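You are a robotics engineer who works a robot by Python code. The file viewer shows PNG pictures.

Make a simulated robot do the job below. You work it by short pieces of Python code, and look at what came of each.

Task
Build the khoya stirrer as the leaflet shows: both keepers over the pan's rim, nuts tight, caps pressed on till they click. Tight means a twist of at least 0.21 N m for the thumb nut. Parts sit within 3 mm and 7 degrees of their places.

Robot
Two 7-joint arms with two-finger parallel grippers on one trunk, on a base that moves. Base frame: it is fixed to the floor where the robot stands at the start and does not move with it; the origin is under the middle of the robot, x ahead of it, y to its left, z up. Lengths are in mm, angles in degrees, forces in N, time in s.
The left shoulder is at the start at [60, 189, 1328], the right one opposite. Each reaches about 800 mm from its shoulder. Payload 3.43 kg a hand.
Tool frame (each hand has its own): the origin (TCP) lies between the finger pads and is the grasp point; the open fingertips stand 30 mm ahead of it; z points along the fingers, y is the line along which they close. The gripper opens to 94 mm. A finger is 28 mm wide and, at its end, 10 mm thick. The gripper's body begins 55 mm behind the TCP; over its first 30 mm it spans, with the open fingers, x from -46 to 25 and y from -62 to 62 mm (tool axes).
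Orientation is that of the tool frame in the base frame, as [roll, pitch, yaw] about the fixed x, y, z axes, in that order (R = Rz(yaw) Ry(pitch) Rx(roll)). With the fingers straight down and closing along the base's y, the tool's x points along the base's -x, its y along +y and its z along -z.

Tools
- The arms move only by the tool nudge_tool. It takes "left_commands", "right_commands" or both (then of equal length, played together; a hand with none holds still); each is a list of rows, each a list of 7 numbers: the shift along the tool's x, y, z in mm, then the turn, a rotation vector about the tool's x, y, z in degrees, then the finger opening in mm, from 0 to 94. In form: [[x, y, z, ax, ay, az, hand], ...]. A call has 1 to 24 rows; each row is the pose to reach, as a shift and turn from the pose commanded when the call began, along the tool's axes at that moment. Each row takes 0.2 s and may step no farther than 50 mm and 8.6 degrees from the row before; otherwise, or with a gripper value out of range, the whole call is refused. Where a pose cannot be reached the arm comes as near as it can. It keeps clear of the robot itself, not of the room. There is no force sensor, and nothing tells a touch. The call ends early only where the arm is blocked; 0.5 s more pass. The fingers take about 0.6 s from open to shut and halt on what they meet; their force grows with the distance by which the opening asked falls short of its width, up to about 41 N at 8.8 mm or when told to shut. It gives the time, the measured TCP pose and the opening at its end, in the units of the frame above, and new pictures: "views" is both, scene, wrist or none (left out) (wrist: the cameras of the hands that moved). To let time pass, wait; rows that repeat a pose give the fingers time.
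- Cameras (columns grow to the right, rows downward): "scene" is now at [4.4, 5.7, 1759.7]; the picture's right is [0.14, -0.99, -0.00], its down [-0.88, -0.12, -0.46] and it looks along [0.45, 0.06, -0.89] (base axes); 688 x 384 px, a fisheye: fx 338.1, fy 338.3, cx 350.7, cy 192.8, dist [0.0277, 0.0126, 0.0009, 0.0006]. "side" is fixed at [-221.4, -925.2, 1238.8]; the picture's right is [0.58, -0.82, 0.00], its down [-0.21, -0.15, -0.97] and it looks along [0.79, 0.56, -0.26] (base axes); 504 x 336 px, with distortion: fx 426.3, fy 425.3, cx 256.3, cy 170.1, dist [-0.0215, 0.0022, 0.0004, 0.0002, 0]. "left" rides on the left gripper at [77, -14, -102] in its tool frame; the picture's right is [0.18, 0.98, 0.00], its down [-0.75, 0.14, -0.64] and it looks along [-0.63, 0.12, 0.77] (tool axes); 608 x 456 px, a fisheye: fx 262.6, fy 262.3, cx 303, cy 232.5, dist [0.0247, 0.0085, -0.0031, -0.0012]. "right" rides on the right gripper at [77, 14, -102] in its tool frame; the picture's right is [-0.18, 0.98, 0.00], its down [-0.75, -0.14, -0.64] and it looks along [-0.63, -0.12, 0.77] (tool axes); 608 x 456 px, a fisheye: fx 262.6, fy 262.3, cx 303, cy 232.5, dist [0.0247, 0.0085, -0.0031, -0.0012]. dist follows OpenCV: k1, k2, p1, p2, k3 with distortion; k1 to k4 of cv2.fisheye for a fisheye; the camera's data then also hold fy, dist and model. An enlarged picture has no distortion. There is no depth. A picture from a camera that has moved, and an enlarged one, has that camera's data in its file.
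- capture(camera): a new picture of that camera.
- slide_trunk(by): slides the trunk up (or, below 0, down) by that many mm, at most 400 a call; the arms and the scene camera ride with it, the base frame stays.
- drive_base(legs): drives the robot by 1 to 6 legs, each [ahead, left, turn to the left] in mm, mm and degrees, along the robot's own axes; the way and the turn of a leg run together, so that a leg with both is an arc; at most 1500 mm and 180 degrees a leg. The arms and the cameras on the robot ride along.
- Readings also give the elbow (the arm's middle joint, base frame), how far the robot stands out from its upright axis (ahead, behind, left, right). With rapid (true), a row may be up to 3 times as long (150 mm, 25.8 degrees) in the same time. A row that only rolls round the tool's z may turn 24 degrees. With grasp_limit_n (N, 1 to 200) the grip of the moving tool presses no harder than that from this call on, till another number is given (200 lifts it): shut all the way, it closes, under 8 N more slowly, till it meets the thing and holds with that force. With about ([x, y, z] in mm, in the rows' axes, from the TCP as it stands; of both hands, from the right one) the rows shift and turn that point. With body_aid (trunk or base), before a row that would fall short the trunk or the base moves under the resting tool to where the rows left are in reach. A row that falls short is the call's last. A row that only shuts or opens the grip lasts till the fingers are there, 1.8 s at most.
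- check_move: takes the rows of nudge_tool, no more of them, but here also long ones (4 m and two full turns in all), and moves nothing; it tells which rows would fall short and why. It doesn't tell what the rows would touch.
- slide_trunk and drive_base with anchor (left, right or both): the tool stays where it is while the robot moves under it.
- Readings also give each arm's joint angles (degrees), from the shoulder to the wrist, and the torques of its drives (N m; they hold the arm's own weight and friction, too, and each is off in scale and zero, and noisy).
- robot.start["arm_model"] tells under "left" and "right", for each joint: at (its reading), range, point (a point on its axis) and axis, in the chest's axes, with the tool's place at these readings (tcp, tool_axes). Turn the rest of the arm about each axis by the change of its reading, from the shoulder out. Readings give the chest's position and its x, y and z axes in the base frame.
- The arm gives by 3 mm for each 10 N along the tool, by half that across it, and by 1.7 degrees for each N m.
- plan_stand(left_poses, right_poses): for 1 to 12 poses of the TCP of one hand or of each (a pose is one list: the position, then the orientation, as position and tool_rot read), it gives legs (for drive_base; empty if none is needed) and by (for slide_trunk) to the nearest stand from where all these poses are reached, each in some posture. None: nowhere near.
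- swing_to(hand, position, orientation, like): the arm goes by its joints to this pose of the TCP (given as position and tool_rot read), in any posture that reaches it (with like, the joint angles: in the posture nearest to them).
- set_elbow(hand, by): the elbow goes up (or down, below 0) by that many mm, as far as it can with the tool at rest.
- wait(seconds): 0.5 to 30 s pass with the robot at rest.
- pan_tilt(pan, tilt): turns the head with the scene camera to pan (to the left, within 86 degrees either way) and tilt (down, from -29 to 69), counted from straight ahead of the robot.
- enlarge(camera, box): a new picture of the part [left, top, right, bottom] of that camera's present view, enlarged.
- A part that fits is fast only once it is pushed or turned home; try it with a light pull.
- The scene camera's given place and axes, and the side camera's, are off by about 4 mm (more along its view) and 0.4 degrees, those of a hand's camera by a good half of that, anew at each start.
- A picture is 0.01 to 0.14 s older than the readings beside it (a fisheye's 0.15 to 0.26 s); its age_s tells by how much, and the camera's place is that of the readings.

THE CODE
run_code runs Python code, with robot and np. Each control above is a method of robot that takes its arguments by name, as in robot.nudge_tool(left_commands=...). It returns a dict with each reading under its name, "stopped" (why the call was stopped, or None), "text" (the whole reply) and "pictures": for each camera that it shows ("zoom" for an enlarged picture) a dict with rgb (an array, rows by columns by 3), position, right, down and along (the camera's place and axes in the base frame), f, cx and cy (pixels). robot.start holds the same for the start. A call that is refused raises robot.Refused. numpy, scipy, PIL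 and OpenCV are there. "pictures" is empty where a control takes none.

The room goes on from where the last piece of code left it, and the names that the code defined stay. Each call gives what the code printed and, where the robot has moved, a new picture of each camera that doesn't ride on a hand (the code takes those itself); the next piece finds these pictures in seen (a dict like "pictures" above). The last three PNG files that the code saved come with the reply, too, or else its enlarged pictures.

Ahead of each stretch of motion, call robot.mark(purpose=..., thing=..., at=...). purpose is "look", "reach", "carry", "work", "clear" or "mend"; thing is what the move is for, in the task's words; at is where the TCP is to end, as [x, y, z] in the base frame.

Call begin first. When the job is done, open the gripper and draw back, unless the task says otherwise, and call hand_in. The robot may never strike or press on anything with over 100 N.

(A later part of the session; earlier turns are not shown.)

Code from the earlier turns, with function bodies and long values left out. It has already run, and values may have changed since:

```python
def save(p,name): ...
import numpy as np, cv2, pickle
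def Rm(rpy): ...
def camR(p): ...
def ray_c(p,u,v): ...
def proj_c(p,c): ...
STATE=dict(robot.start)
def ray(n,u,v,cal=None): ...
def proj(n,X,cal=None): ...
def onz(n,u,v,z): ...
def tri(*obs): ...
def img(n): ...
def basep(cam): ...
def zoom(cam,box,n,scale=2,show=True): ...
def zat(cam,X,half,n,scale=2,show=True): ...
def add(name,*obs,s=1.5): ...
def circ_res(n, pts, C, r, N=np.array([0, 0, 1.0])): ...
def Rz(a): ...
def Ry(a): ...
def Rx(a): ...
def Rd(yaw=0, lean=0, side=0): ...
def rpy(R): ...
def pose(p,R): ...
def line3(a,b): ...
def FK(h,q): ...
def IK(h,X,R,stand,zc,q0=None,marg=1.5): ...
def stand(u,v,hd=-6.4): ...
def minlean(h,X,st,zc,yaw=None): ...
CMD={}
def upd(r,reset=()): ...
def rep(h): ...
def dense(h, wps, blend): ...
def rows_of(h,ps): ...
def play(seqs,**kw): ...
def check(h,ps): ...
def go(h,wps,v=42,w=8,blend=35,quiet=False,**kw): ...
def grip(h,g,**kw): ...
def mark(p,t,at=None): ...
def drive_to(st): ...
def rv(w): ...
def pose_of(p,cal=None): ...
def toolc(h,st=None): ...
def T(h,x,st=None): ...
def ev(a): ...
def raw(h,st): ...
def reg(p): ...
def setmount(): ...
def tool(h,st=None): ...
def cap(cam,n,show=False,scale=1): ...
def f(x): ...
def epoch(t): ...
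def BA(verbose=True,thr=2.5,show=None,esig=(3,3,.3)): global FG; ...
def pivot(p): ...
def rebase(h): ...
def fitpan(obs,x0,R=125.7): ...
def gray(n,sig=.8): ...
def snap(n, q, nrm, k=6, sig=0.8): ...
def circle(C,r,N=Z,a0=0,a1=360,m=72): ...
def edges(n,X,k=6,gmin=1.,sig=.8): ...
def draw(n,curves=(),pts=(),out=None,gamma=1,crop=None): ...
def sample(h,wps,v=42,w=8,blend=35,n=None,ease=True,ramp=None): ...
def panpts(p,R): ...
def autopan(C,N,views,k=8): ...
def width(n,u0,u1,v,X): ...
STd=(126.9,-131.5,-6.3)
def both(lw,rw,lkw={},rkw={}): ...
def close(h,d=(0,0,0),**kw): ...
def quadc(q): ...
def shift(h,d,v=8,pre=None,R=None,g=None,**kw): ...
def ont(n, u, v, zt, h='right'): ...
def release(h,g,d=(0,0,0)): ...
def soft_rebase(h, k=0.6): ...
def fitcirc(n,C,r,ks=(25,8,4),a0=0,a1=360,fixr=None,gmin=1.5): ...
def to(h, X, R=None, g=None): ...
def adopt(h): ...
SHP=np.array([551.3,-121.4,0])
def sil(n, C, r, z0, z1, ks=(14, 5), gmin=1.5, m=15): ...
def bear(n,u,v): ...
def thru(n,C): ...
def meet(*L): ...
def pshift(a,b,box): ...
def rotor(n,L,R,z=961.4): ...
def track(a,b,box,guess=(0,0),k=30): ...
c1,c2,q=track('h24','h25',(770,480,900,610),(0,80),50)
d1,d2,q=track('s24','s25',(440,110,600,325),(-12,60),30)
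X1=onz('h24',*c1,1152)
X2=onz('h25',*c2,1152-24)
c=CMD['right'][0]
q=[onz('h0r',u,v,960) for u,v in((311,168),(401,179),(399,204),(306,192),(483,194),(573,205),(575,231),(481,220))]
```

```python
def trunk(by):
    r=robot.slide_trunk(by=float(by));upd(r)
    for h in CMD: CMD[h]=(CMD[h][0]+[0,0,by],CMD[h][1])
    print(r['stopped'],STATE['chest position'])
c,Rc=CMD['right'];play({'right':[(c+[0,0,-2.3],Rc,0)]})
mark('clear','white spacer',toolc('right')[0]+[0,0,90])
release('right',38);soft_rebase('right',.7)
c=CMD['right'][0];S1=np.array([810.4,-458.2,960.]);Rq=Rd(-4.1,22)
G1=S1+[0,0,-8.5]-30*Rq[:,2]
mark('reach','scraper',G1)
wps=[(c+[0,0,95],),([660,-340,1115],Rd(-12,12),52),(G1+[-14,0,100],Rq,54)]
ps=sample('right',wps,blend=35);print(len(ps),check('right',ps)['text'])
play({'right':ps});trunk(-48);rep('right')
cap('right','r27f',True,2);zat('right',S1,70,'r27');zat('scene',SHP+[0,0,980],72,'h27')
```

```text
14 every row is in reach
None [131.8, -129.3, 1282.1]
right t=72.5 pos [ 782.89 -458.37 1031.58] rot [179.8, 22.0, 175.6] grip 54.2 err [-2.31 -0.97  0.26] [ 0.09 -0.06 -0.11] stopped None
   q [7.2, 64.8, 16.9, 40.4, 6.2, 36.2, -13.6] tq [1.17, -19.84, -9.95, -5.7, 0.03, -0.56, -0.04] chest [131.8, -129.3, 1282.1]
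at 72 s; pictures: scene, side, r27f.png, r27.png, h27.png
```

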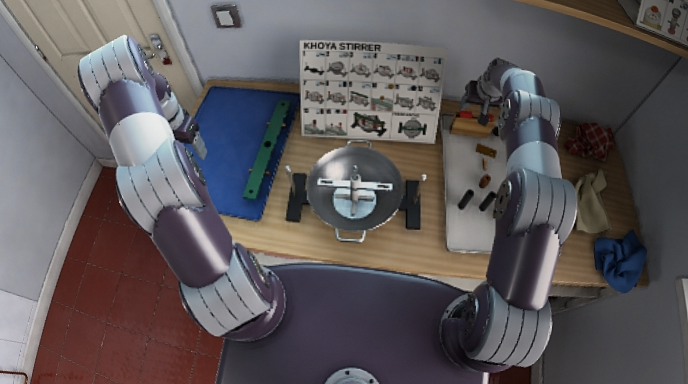

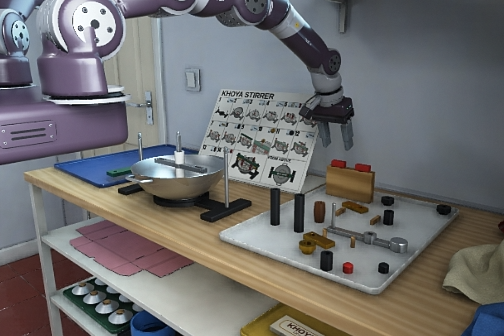

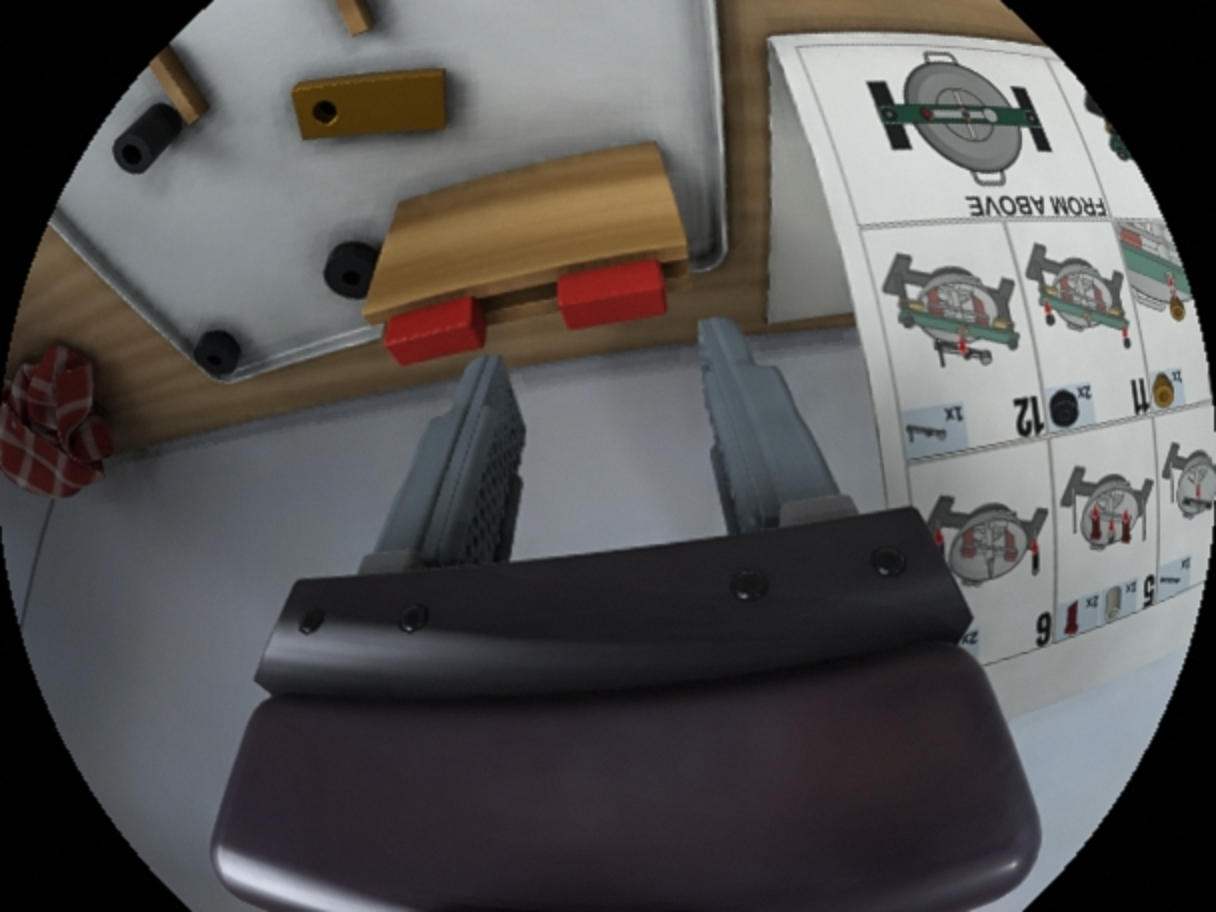

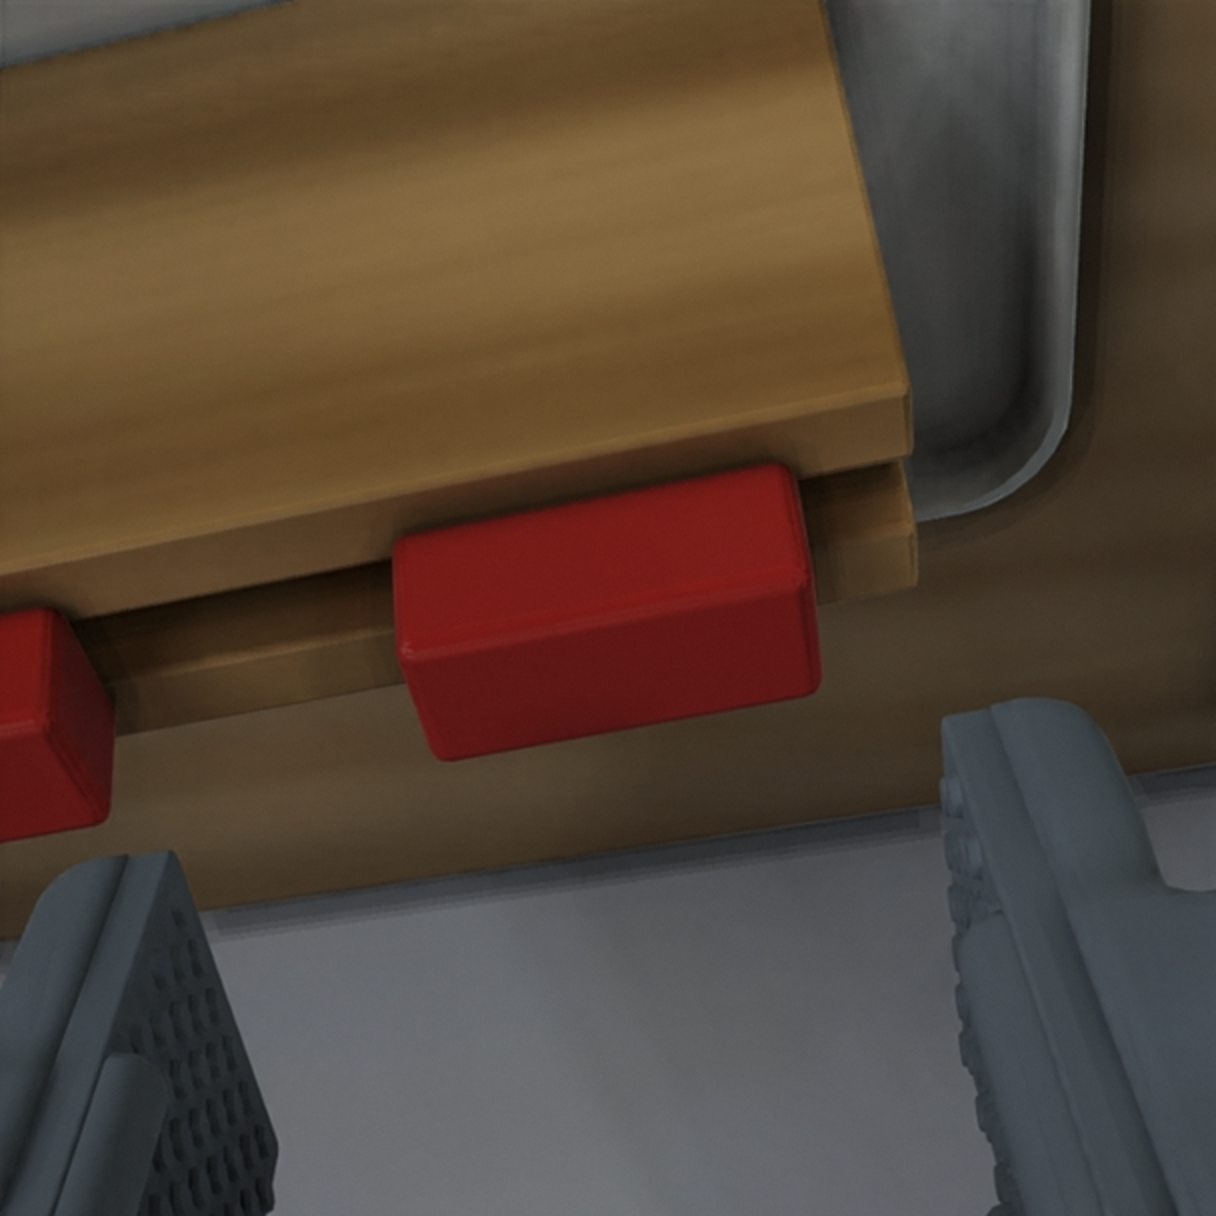

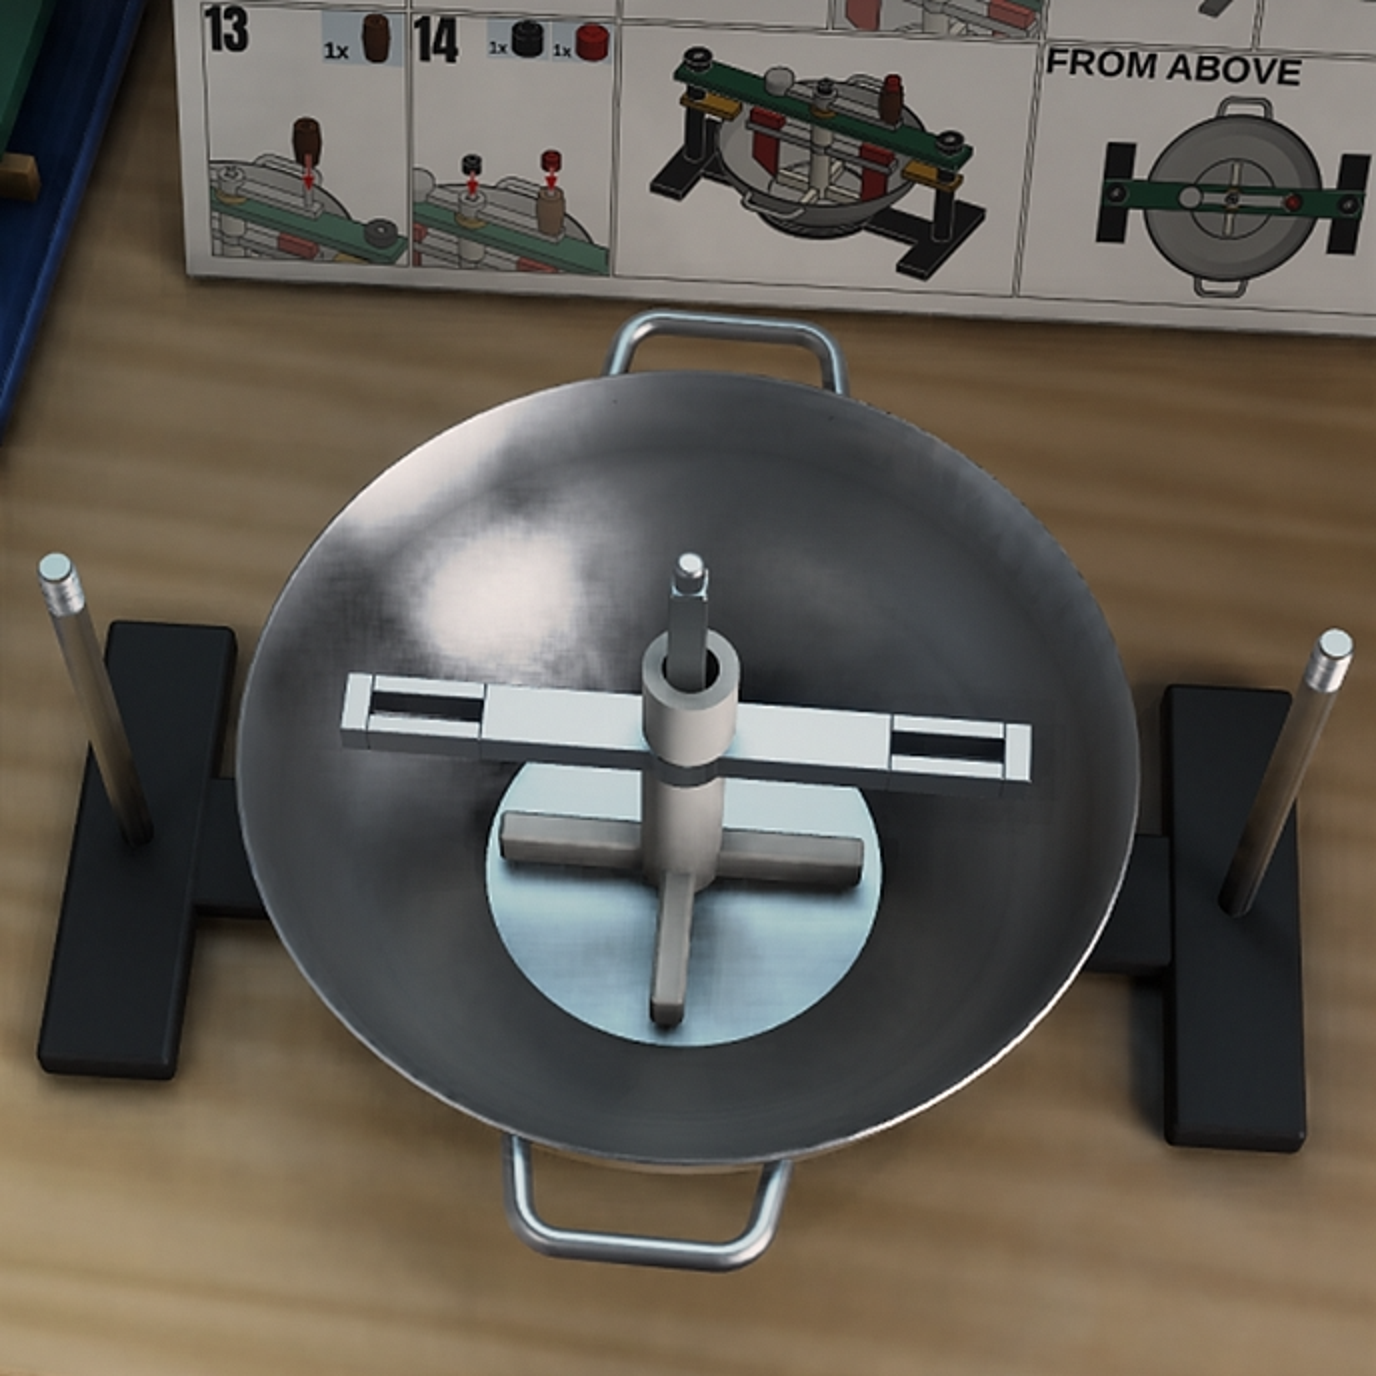

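```python
zoom('right',[455,225,590,320],'a',show=False);img('a').rotate(180).save('a.png')
zoom('right',[85,35,230,190],'r27b')
hq=[(403,654),(806,578),(821,692),(441,762)]
X,e=tri(('r27',*quadc(hq)),('s26r',*quadc([(285,220),(432,244),(461,231),(318,206)])));print(X,e)
q=np.array([onz('r27',*p,X[2]) for p in hq]);print(q,np.linalg.norm(q-np.roll(q,1,0),axis=1));d=q[1]+q[2]-q[0]-q[3];print(np.degrees(np.arctan2(-d[0],d[1])))
print('rack top',tri(('r27',908,389),('s26r',231,282)),tri(('r27',918,583),('s26r',277,262)))
S1=X
```

```text
[ 812.35 -457.42  959.12] [0.5 0.5]
[[ 803.41 -475.19  959.12]
 [ 805.96 -438.29  959.12]
 [ 820.26 -438.92  959.12]
 [ 817.83 -476.12  959.12]] [14.45 36.98 14.32 37.28]
-3.8557404985073584
rack top (array([ 801.86, -426.68,  943.83]), array([0.31, 0.31])) (array([ 824.25, -427.72,  944.08]), array([0.02, 0.02]))
at 72 s; pictures: a.png, r27b.png
```

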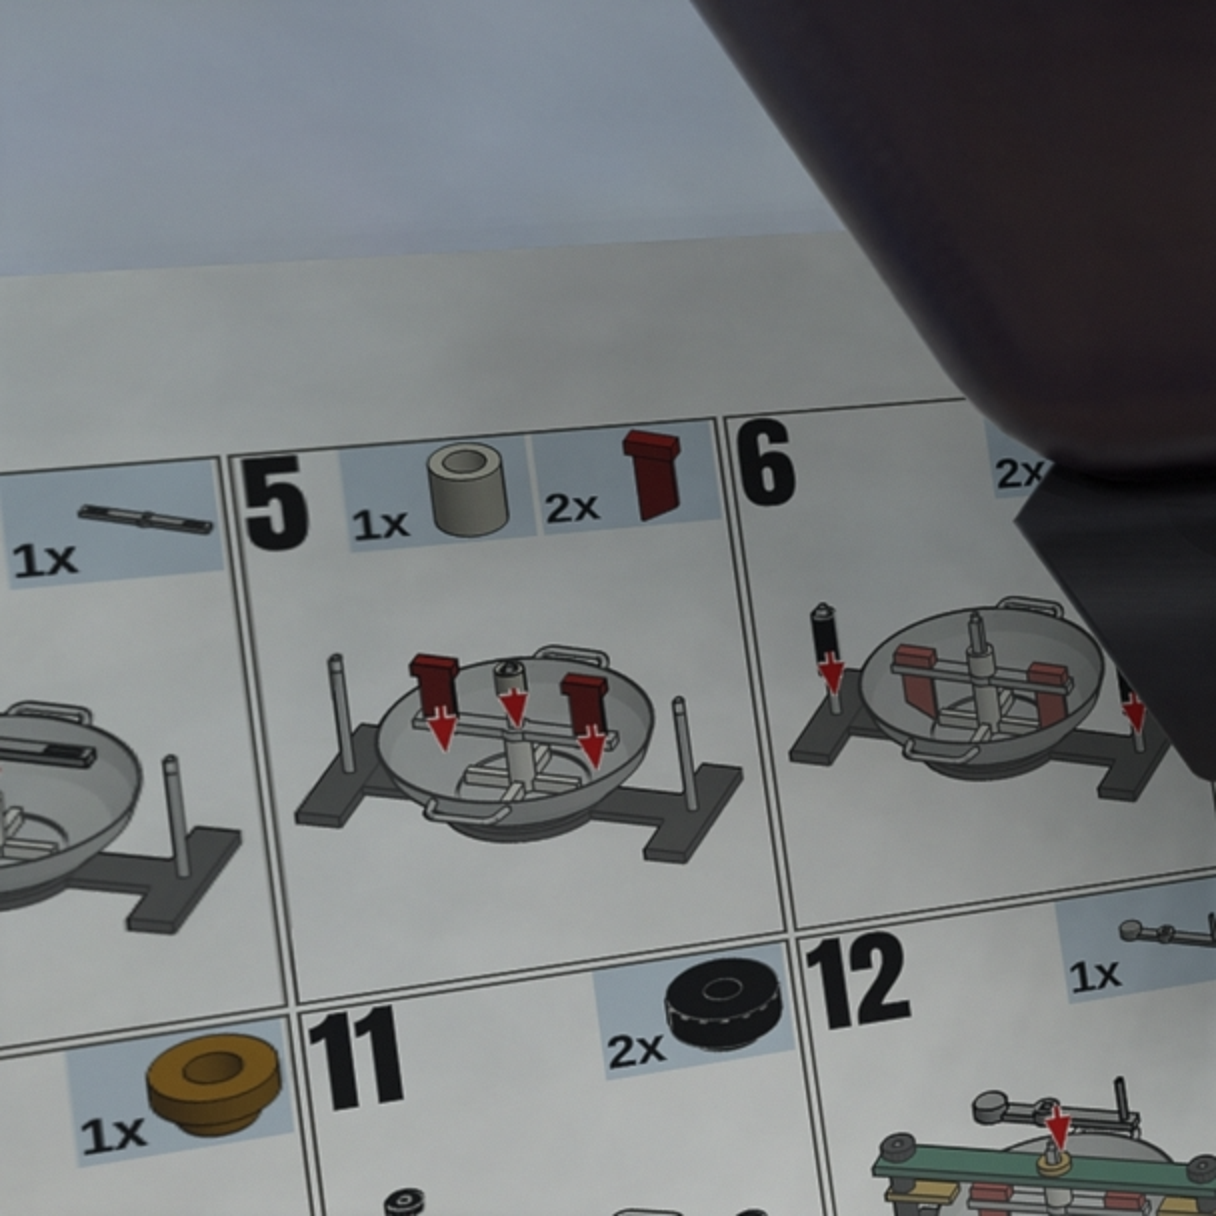

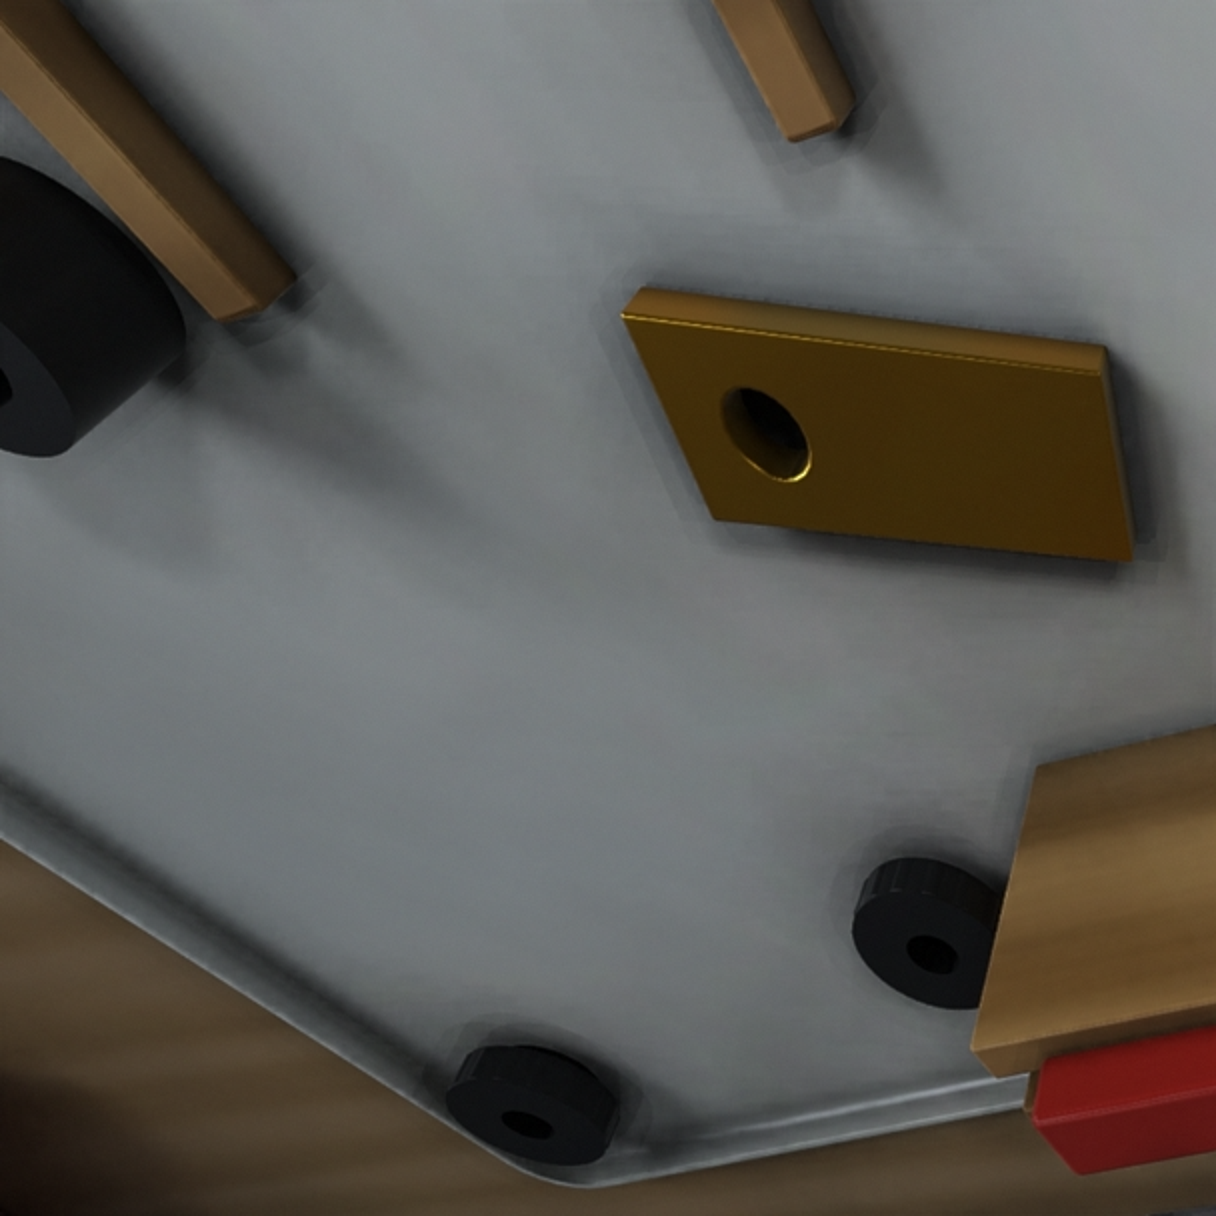

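```python
add('k2',('r27b',767,434,2));add('nut1',('r27b',932,955,2));add('nut2',('r27b',526,1124,2));add('sp2',('r27f',131,155));add('studL',('h27',56,568));add('studR',('h27',1335,643))
BA(verbose=False,show=['nut1','nut2','k2','sp2'],thr=6)
q=np.array([onz('r27',*p,959.1) for p in hq]);S1=q.mean(0);print(S1)
Rq=Rd(-3.9,22);G1=S1+2*ev(-4)+[0,0,-8.6]-30*Rq[:,2]
adopt('right')
go('right',[(G1+[-3,0,18],Rq,52),(G1,Rq,50)],v=20,blend=8)
zat('right',S1,70,'r28');zat('side',[805,-492,950],42,'s28')
```

```text
nut1 [ 812.2  -594.83  883.05] +- [0.83 0.72 1.18]
nut2 [ 826.5  -727.4   882.63] +- [0.8  0.82 1.08]
sp2 [ 688.99 -640.14  893.75] +- [0.47 0.6  0.87]
k2 [ 728.53 -558.01  873.7 ] +- [0.43 0.5  0.92]
  noise ('scene', 72.5) [-0.07 -0.1  -0.03 -0.01  0.01 -0.01]
  noise ('right', 72.5) [-0.22 -0.42 -0.1  -0.    0.   -0.  ]
  out studR l1R [ 1.14 -0.24] 0.19
[ 811.59 -457.56  959.1 ]
right t=74.4 pos [ 803.79 -456.16  979.45] rot [179.9, 22.0, 176.1] grip 50.5 err [1.42 0.78 1.14] [-0.09  0.15  0.08] stopped None
   q [6.5, 84.0, 6.5, 26.5, 5.2, 41.4, -12.4] tq [2.08, -19.2, -9.02, -4.86, -0.08, -0.48, -0.02] chest [131.7, -128.8, 1282.2]
at 74 s; pictures: scene, side, r28.png, s28.png
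```

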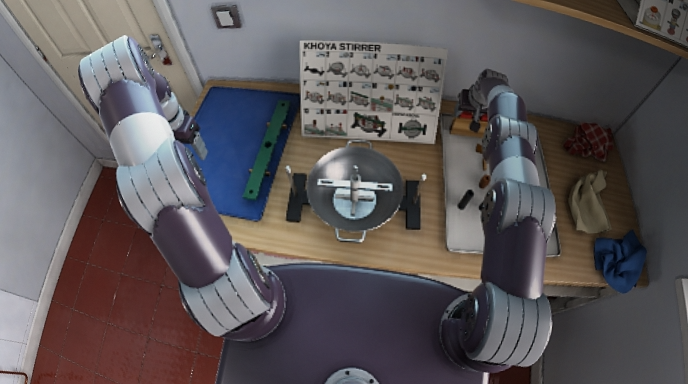

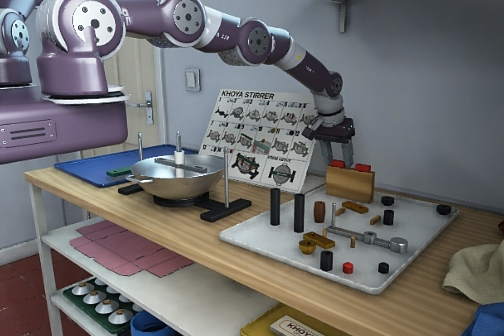

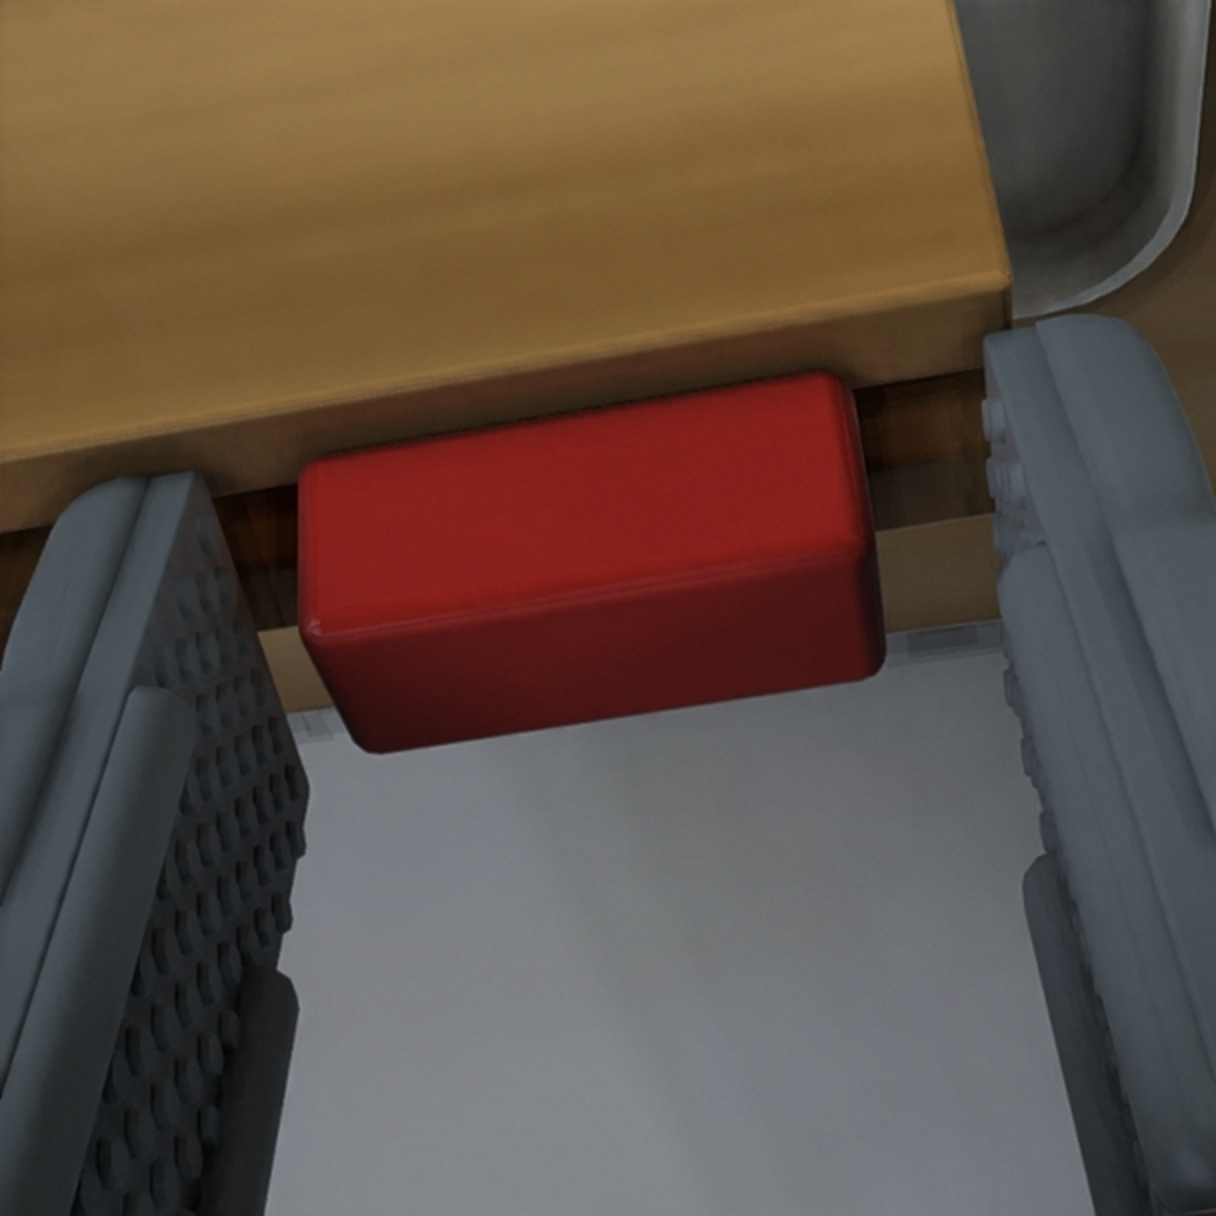

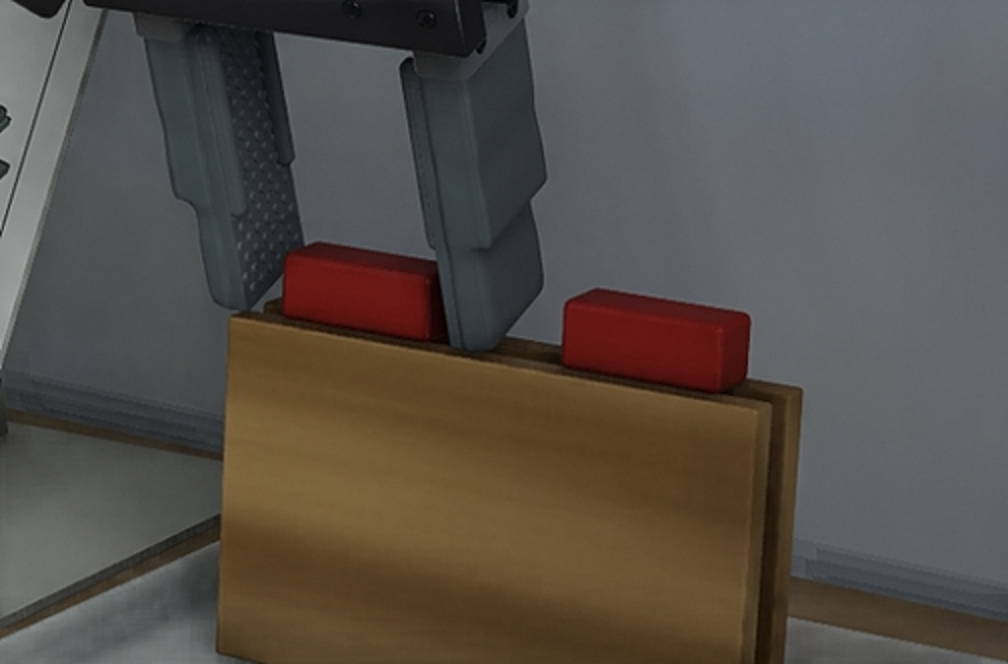

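```python
close('right',[-.5,-1,-1.2])
zat('right',S1,70,'r29',show=False)
mark('carry','scraper',toolc('right')[0]+[0,0,85])
shift('right',[0,0,85],v=22)
zat('right',T('right',[10,0,50]),95,'r30');zat('side',T('right',[10,0,40]),42,'s30')
```

```text
right t=75.5 pos [ 802.36 -456.65  978.84] rot [-180.0, 21.8, 176.2] grip 36.7 err [0.49 1.29 1.72] [0.01 0.14 0.23] stopped None
   q [6.5, 84.2, 6.3, 26.3, 5.3, 41.5, -12.5] tq [1.68, -17.85, -8.84, -4.56, -0.22, -0.25, -0.03] chest [130.7, -127.5, 1280.4]
right t=77.2 pos [ 803.9  -457.59 1061.08] rot [-179.9, 21.7, 176.2] grip 36.7 err [ 2.03  0.34 -1.03] [-0.07  0.19  0.21] stopped None
   q [6.6, 69.8, 9.7, 34.4, 4.9, 44.5, -12.2] tq [0.78, -21.36, -10.45, -5.48, 0.04, -0.62, -0.01] chest [131.9, -127.5, 1281.6]
at 77 s; pictures: scene, side, r30.png, s30.png
```

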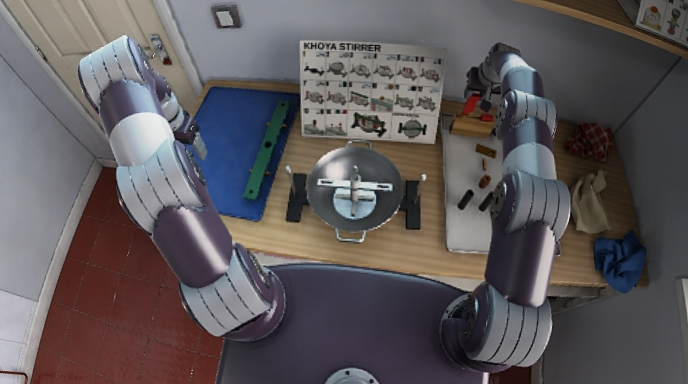

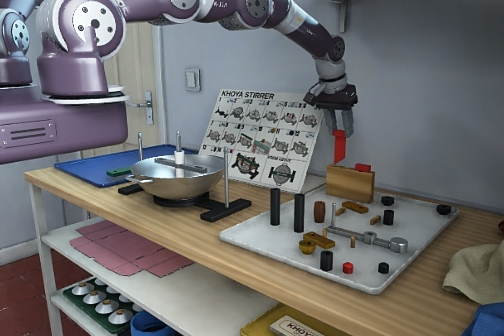

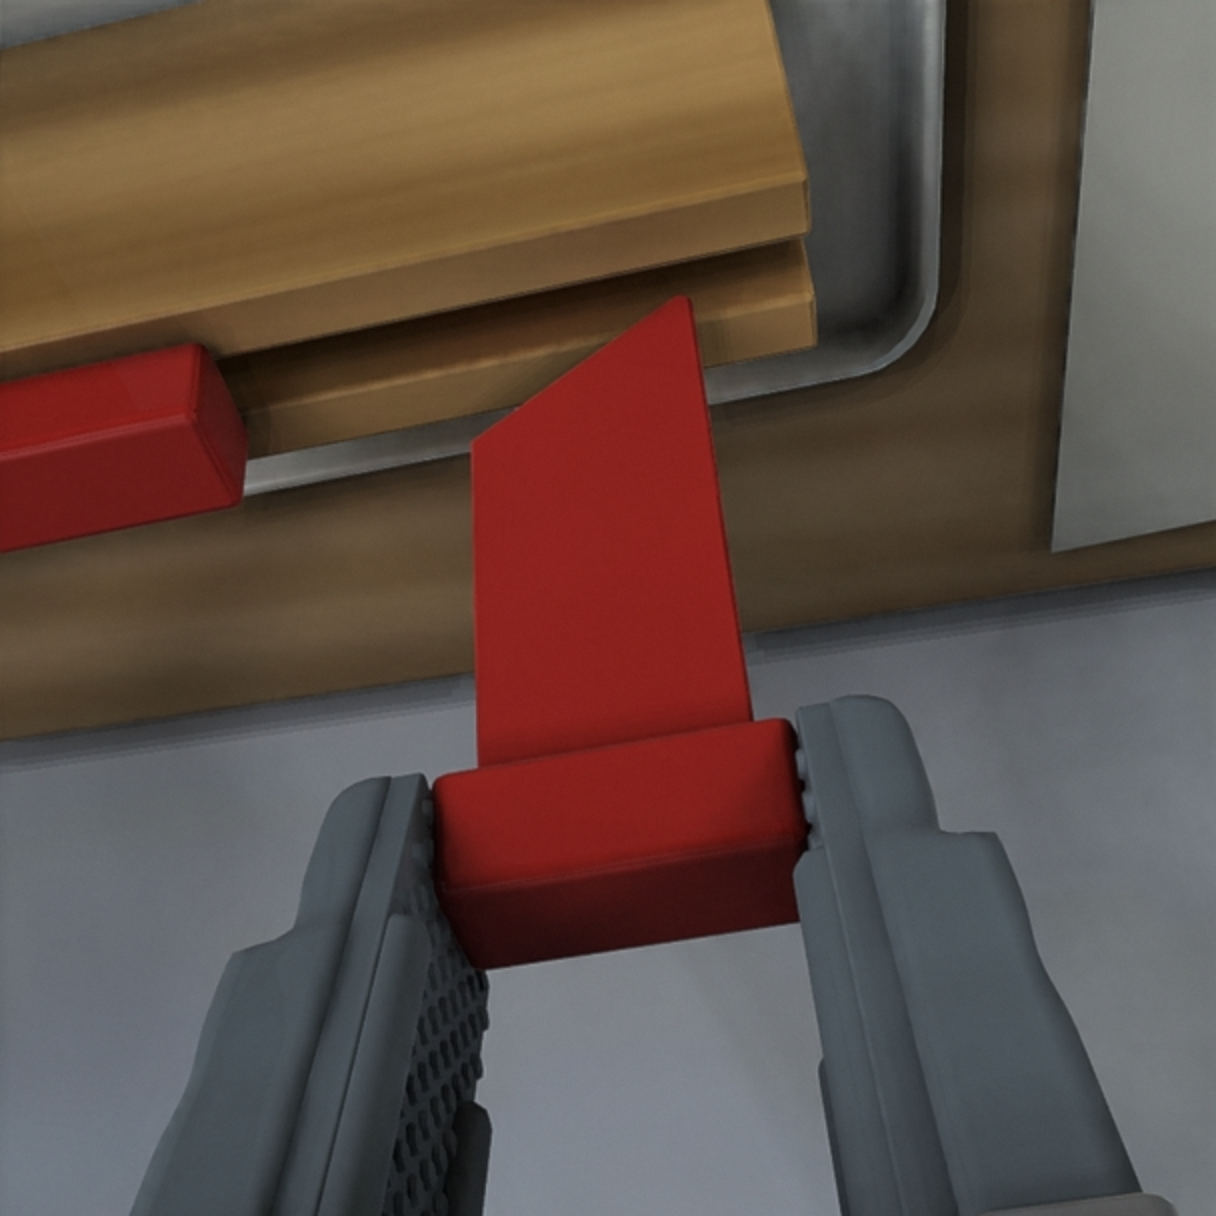

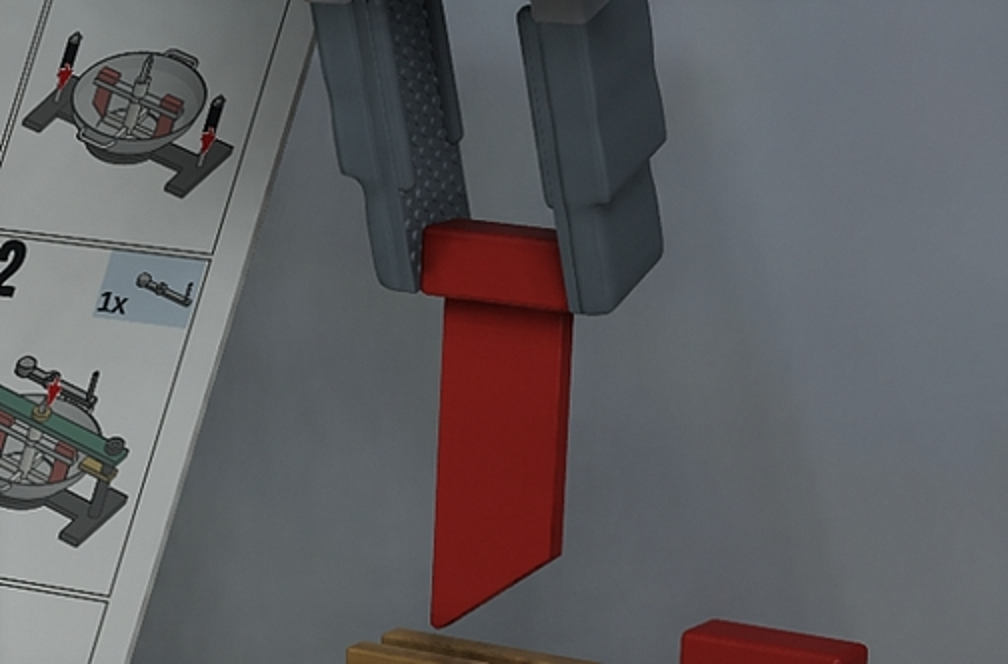

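```python
o,R=toolc('right')
A,e=tri(('r30',687,296),('s30',431,629));B,e2=tri(('r30',472,443),('s30',552,560));C,e3=tri(('r30',442,890),('s30',571,246));D,e4=tri(('r30',806,836),('s30',422,230));print(A,e,B,e2,C,e3,D,e4)
print('thick',width('s30',552,562,552,B)/np.sin(np.radians(28.5)), np.linalg.norm((A-B)[:2]))
RC=rotor('h27',(346,702),(1031,753));RAZ=-3.2
SLOT=RC-72*ev(90+RAZ);print(SLOT)
TIPT=R.T@((A+B)*[.5,.5,0]+[0,0,A[2]]+3*ev(-4)-o);print(TIPT)
Rq2=Rz(RAZ+3.9)@CMD['right'][1]
soft_rebase('right',.5);tg=SLOT+[0,0,9]-Rq2@TIPT;print(tg)
mark('carry','scraper',tg-[0,0,85])
ps=sample('right',[(CMD['right'][0]+[-25,8,30],),(tg+[0,0,22],Rq2),(tg,)],blend=25);print(len(ps),check('right',ps)['text'])
play({'right':ps});rep('right')
zat('right',T('right',TIPT),50,'r31');zat('side',SLOT+[0,0,20],42,'s31');zat('scene',SLOT+[0,0,20],30,'h31')
```

```text
[ 809.46 -443.67  949.57] [0.02 0.02] [ 807.8  -473.01  970.05] [0.27 0.27] [ 803.4  -475.72 1042.23] [0.41 0.41] [ 805.39 -439.43 1042.46] [0.23 0.23]
thick 4.61538527476962 29.384273767672507
h27 [ 550.16 -121.92  961.4 ] 189.29283808481745 -3.3731792471514828
[ 546.14 -193.81  961.4 ]
[ 34.24  -0.29 106.41]
[ 538.05 -193.07 1081.89]
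12 every row is in reach
right t=80.1 pos [ 537.89 -192.89 1081.74] rot [179.8, 22.2, 176.5] grip 36.7 err [-0.16  0.18 -0.15] [ 0.16 -0.21 -0.1 ] stopped None
   q [-31.1, -3.4, 66.1, 85.1, -39.7, 15.8, 64.9] tq [0.63, -10.57, -8.15, -4.03, -0.22, -0.27, -0.02] chest [130.8, -127.5, 1281.7]
at 80 s; pictures: scene, side, r31.png, s31.png, h31.png
```

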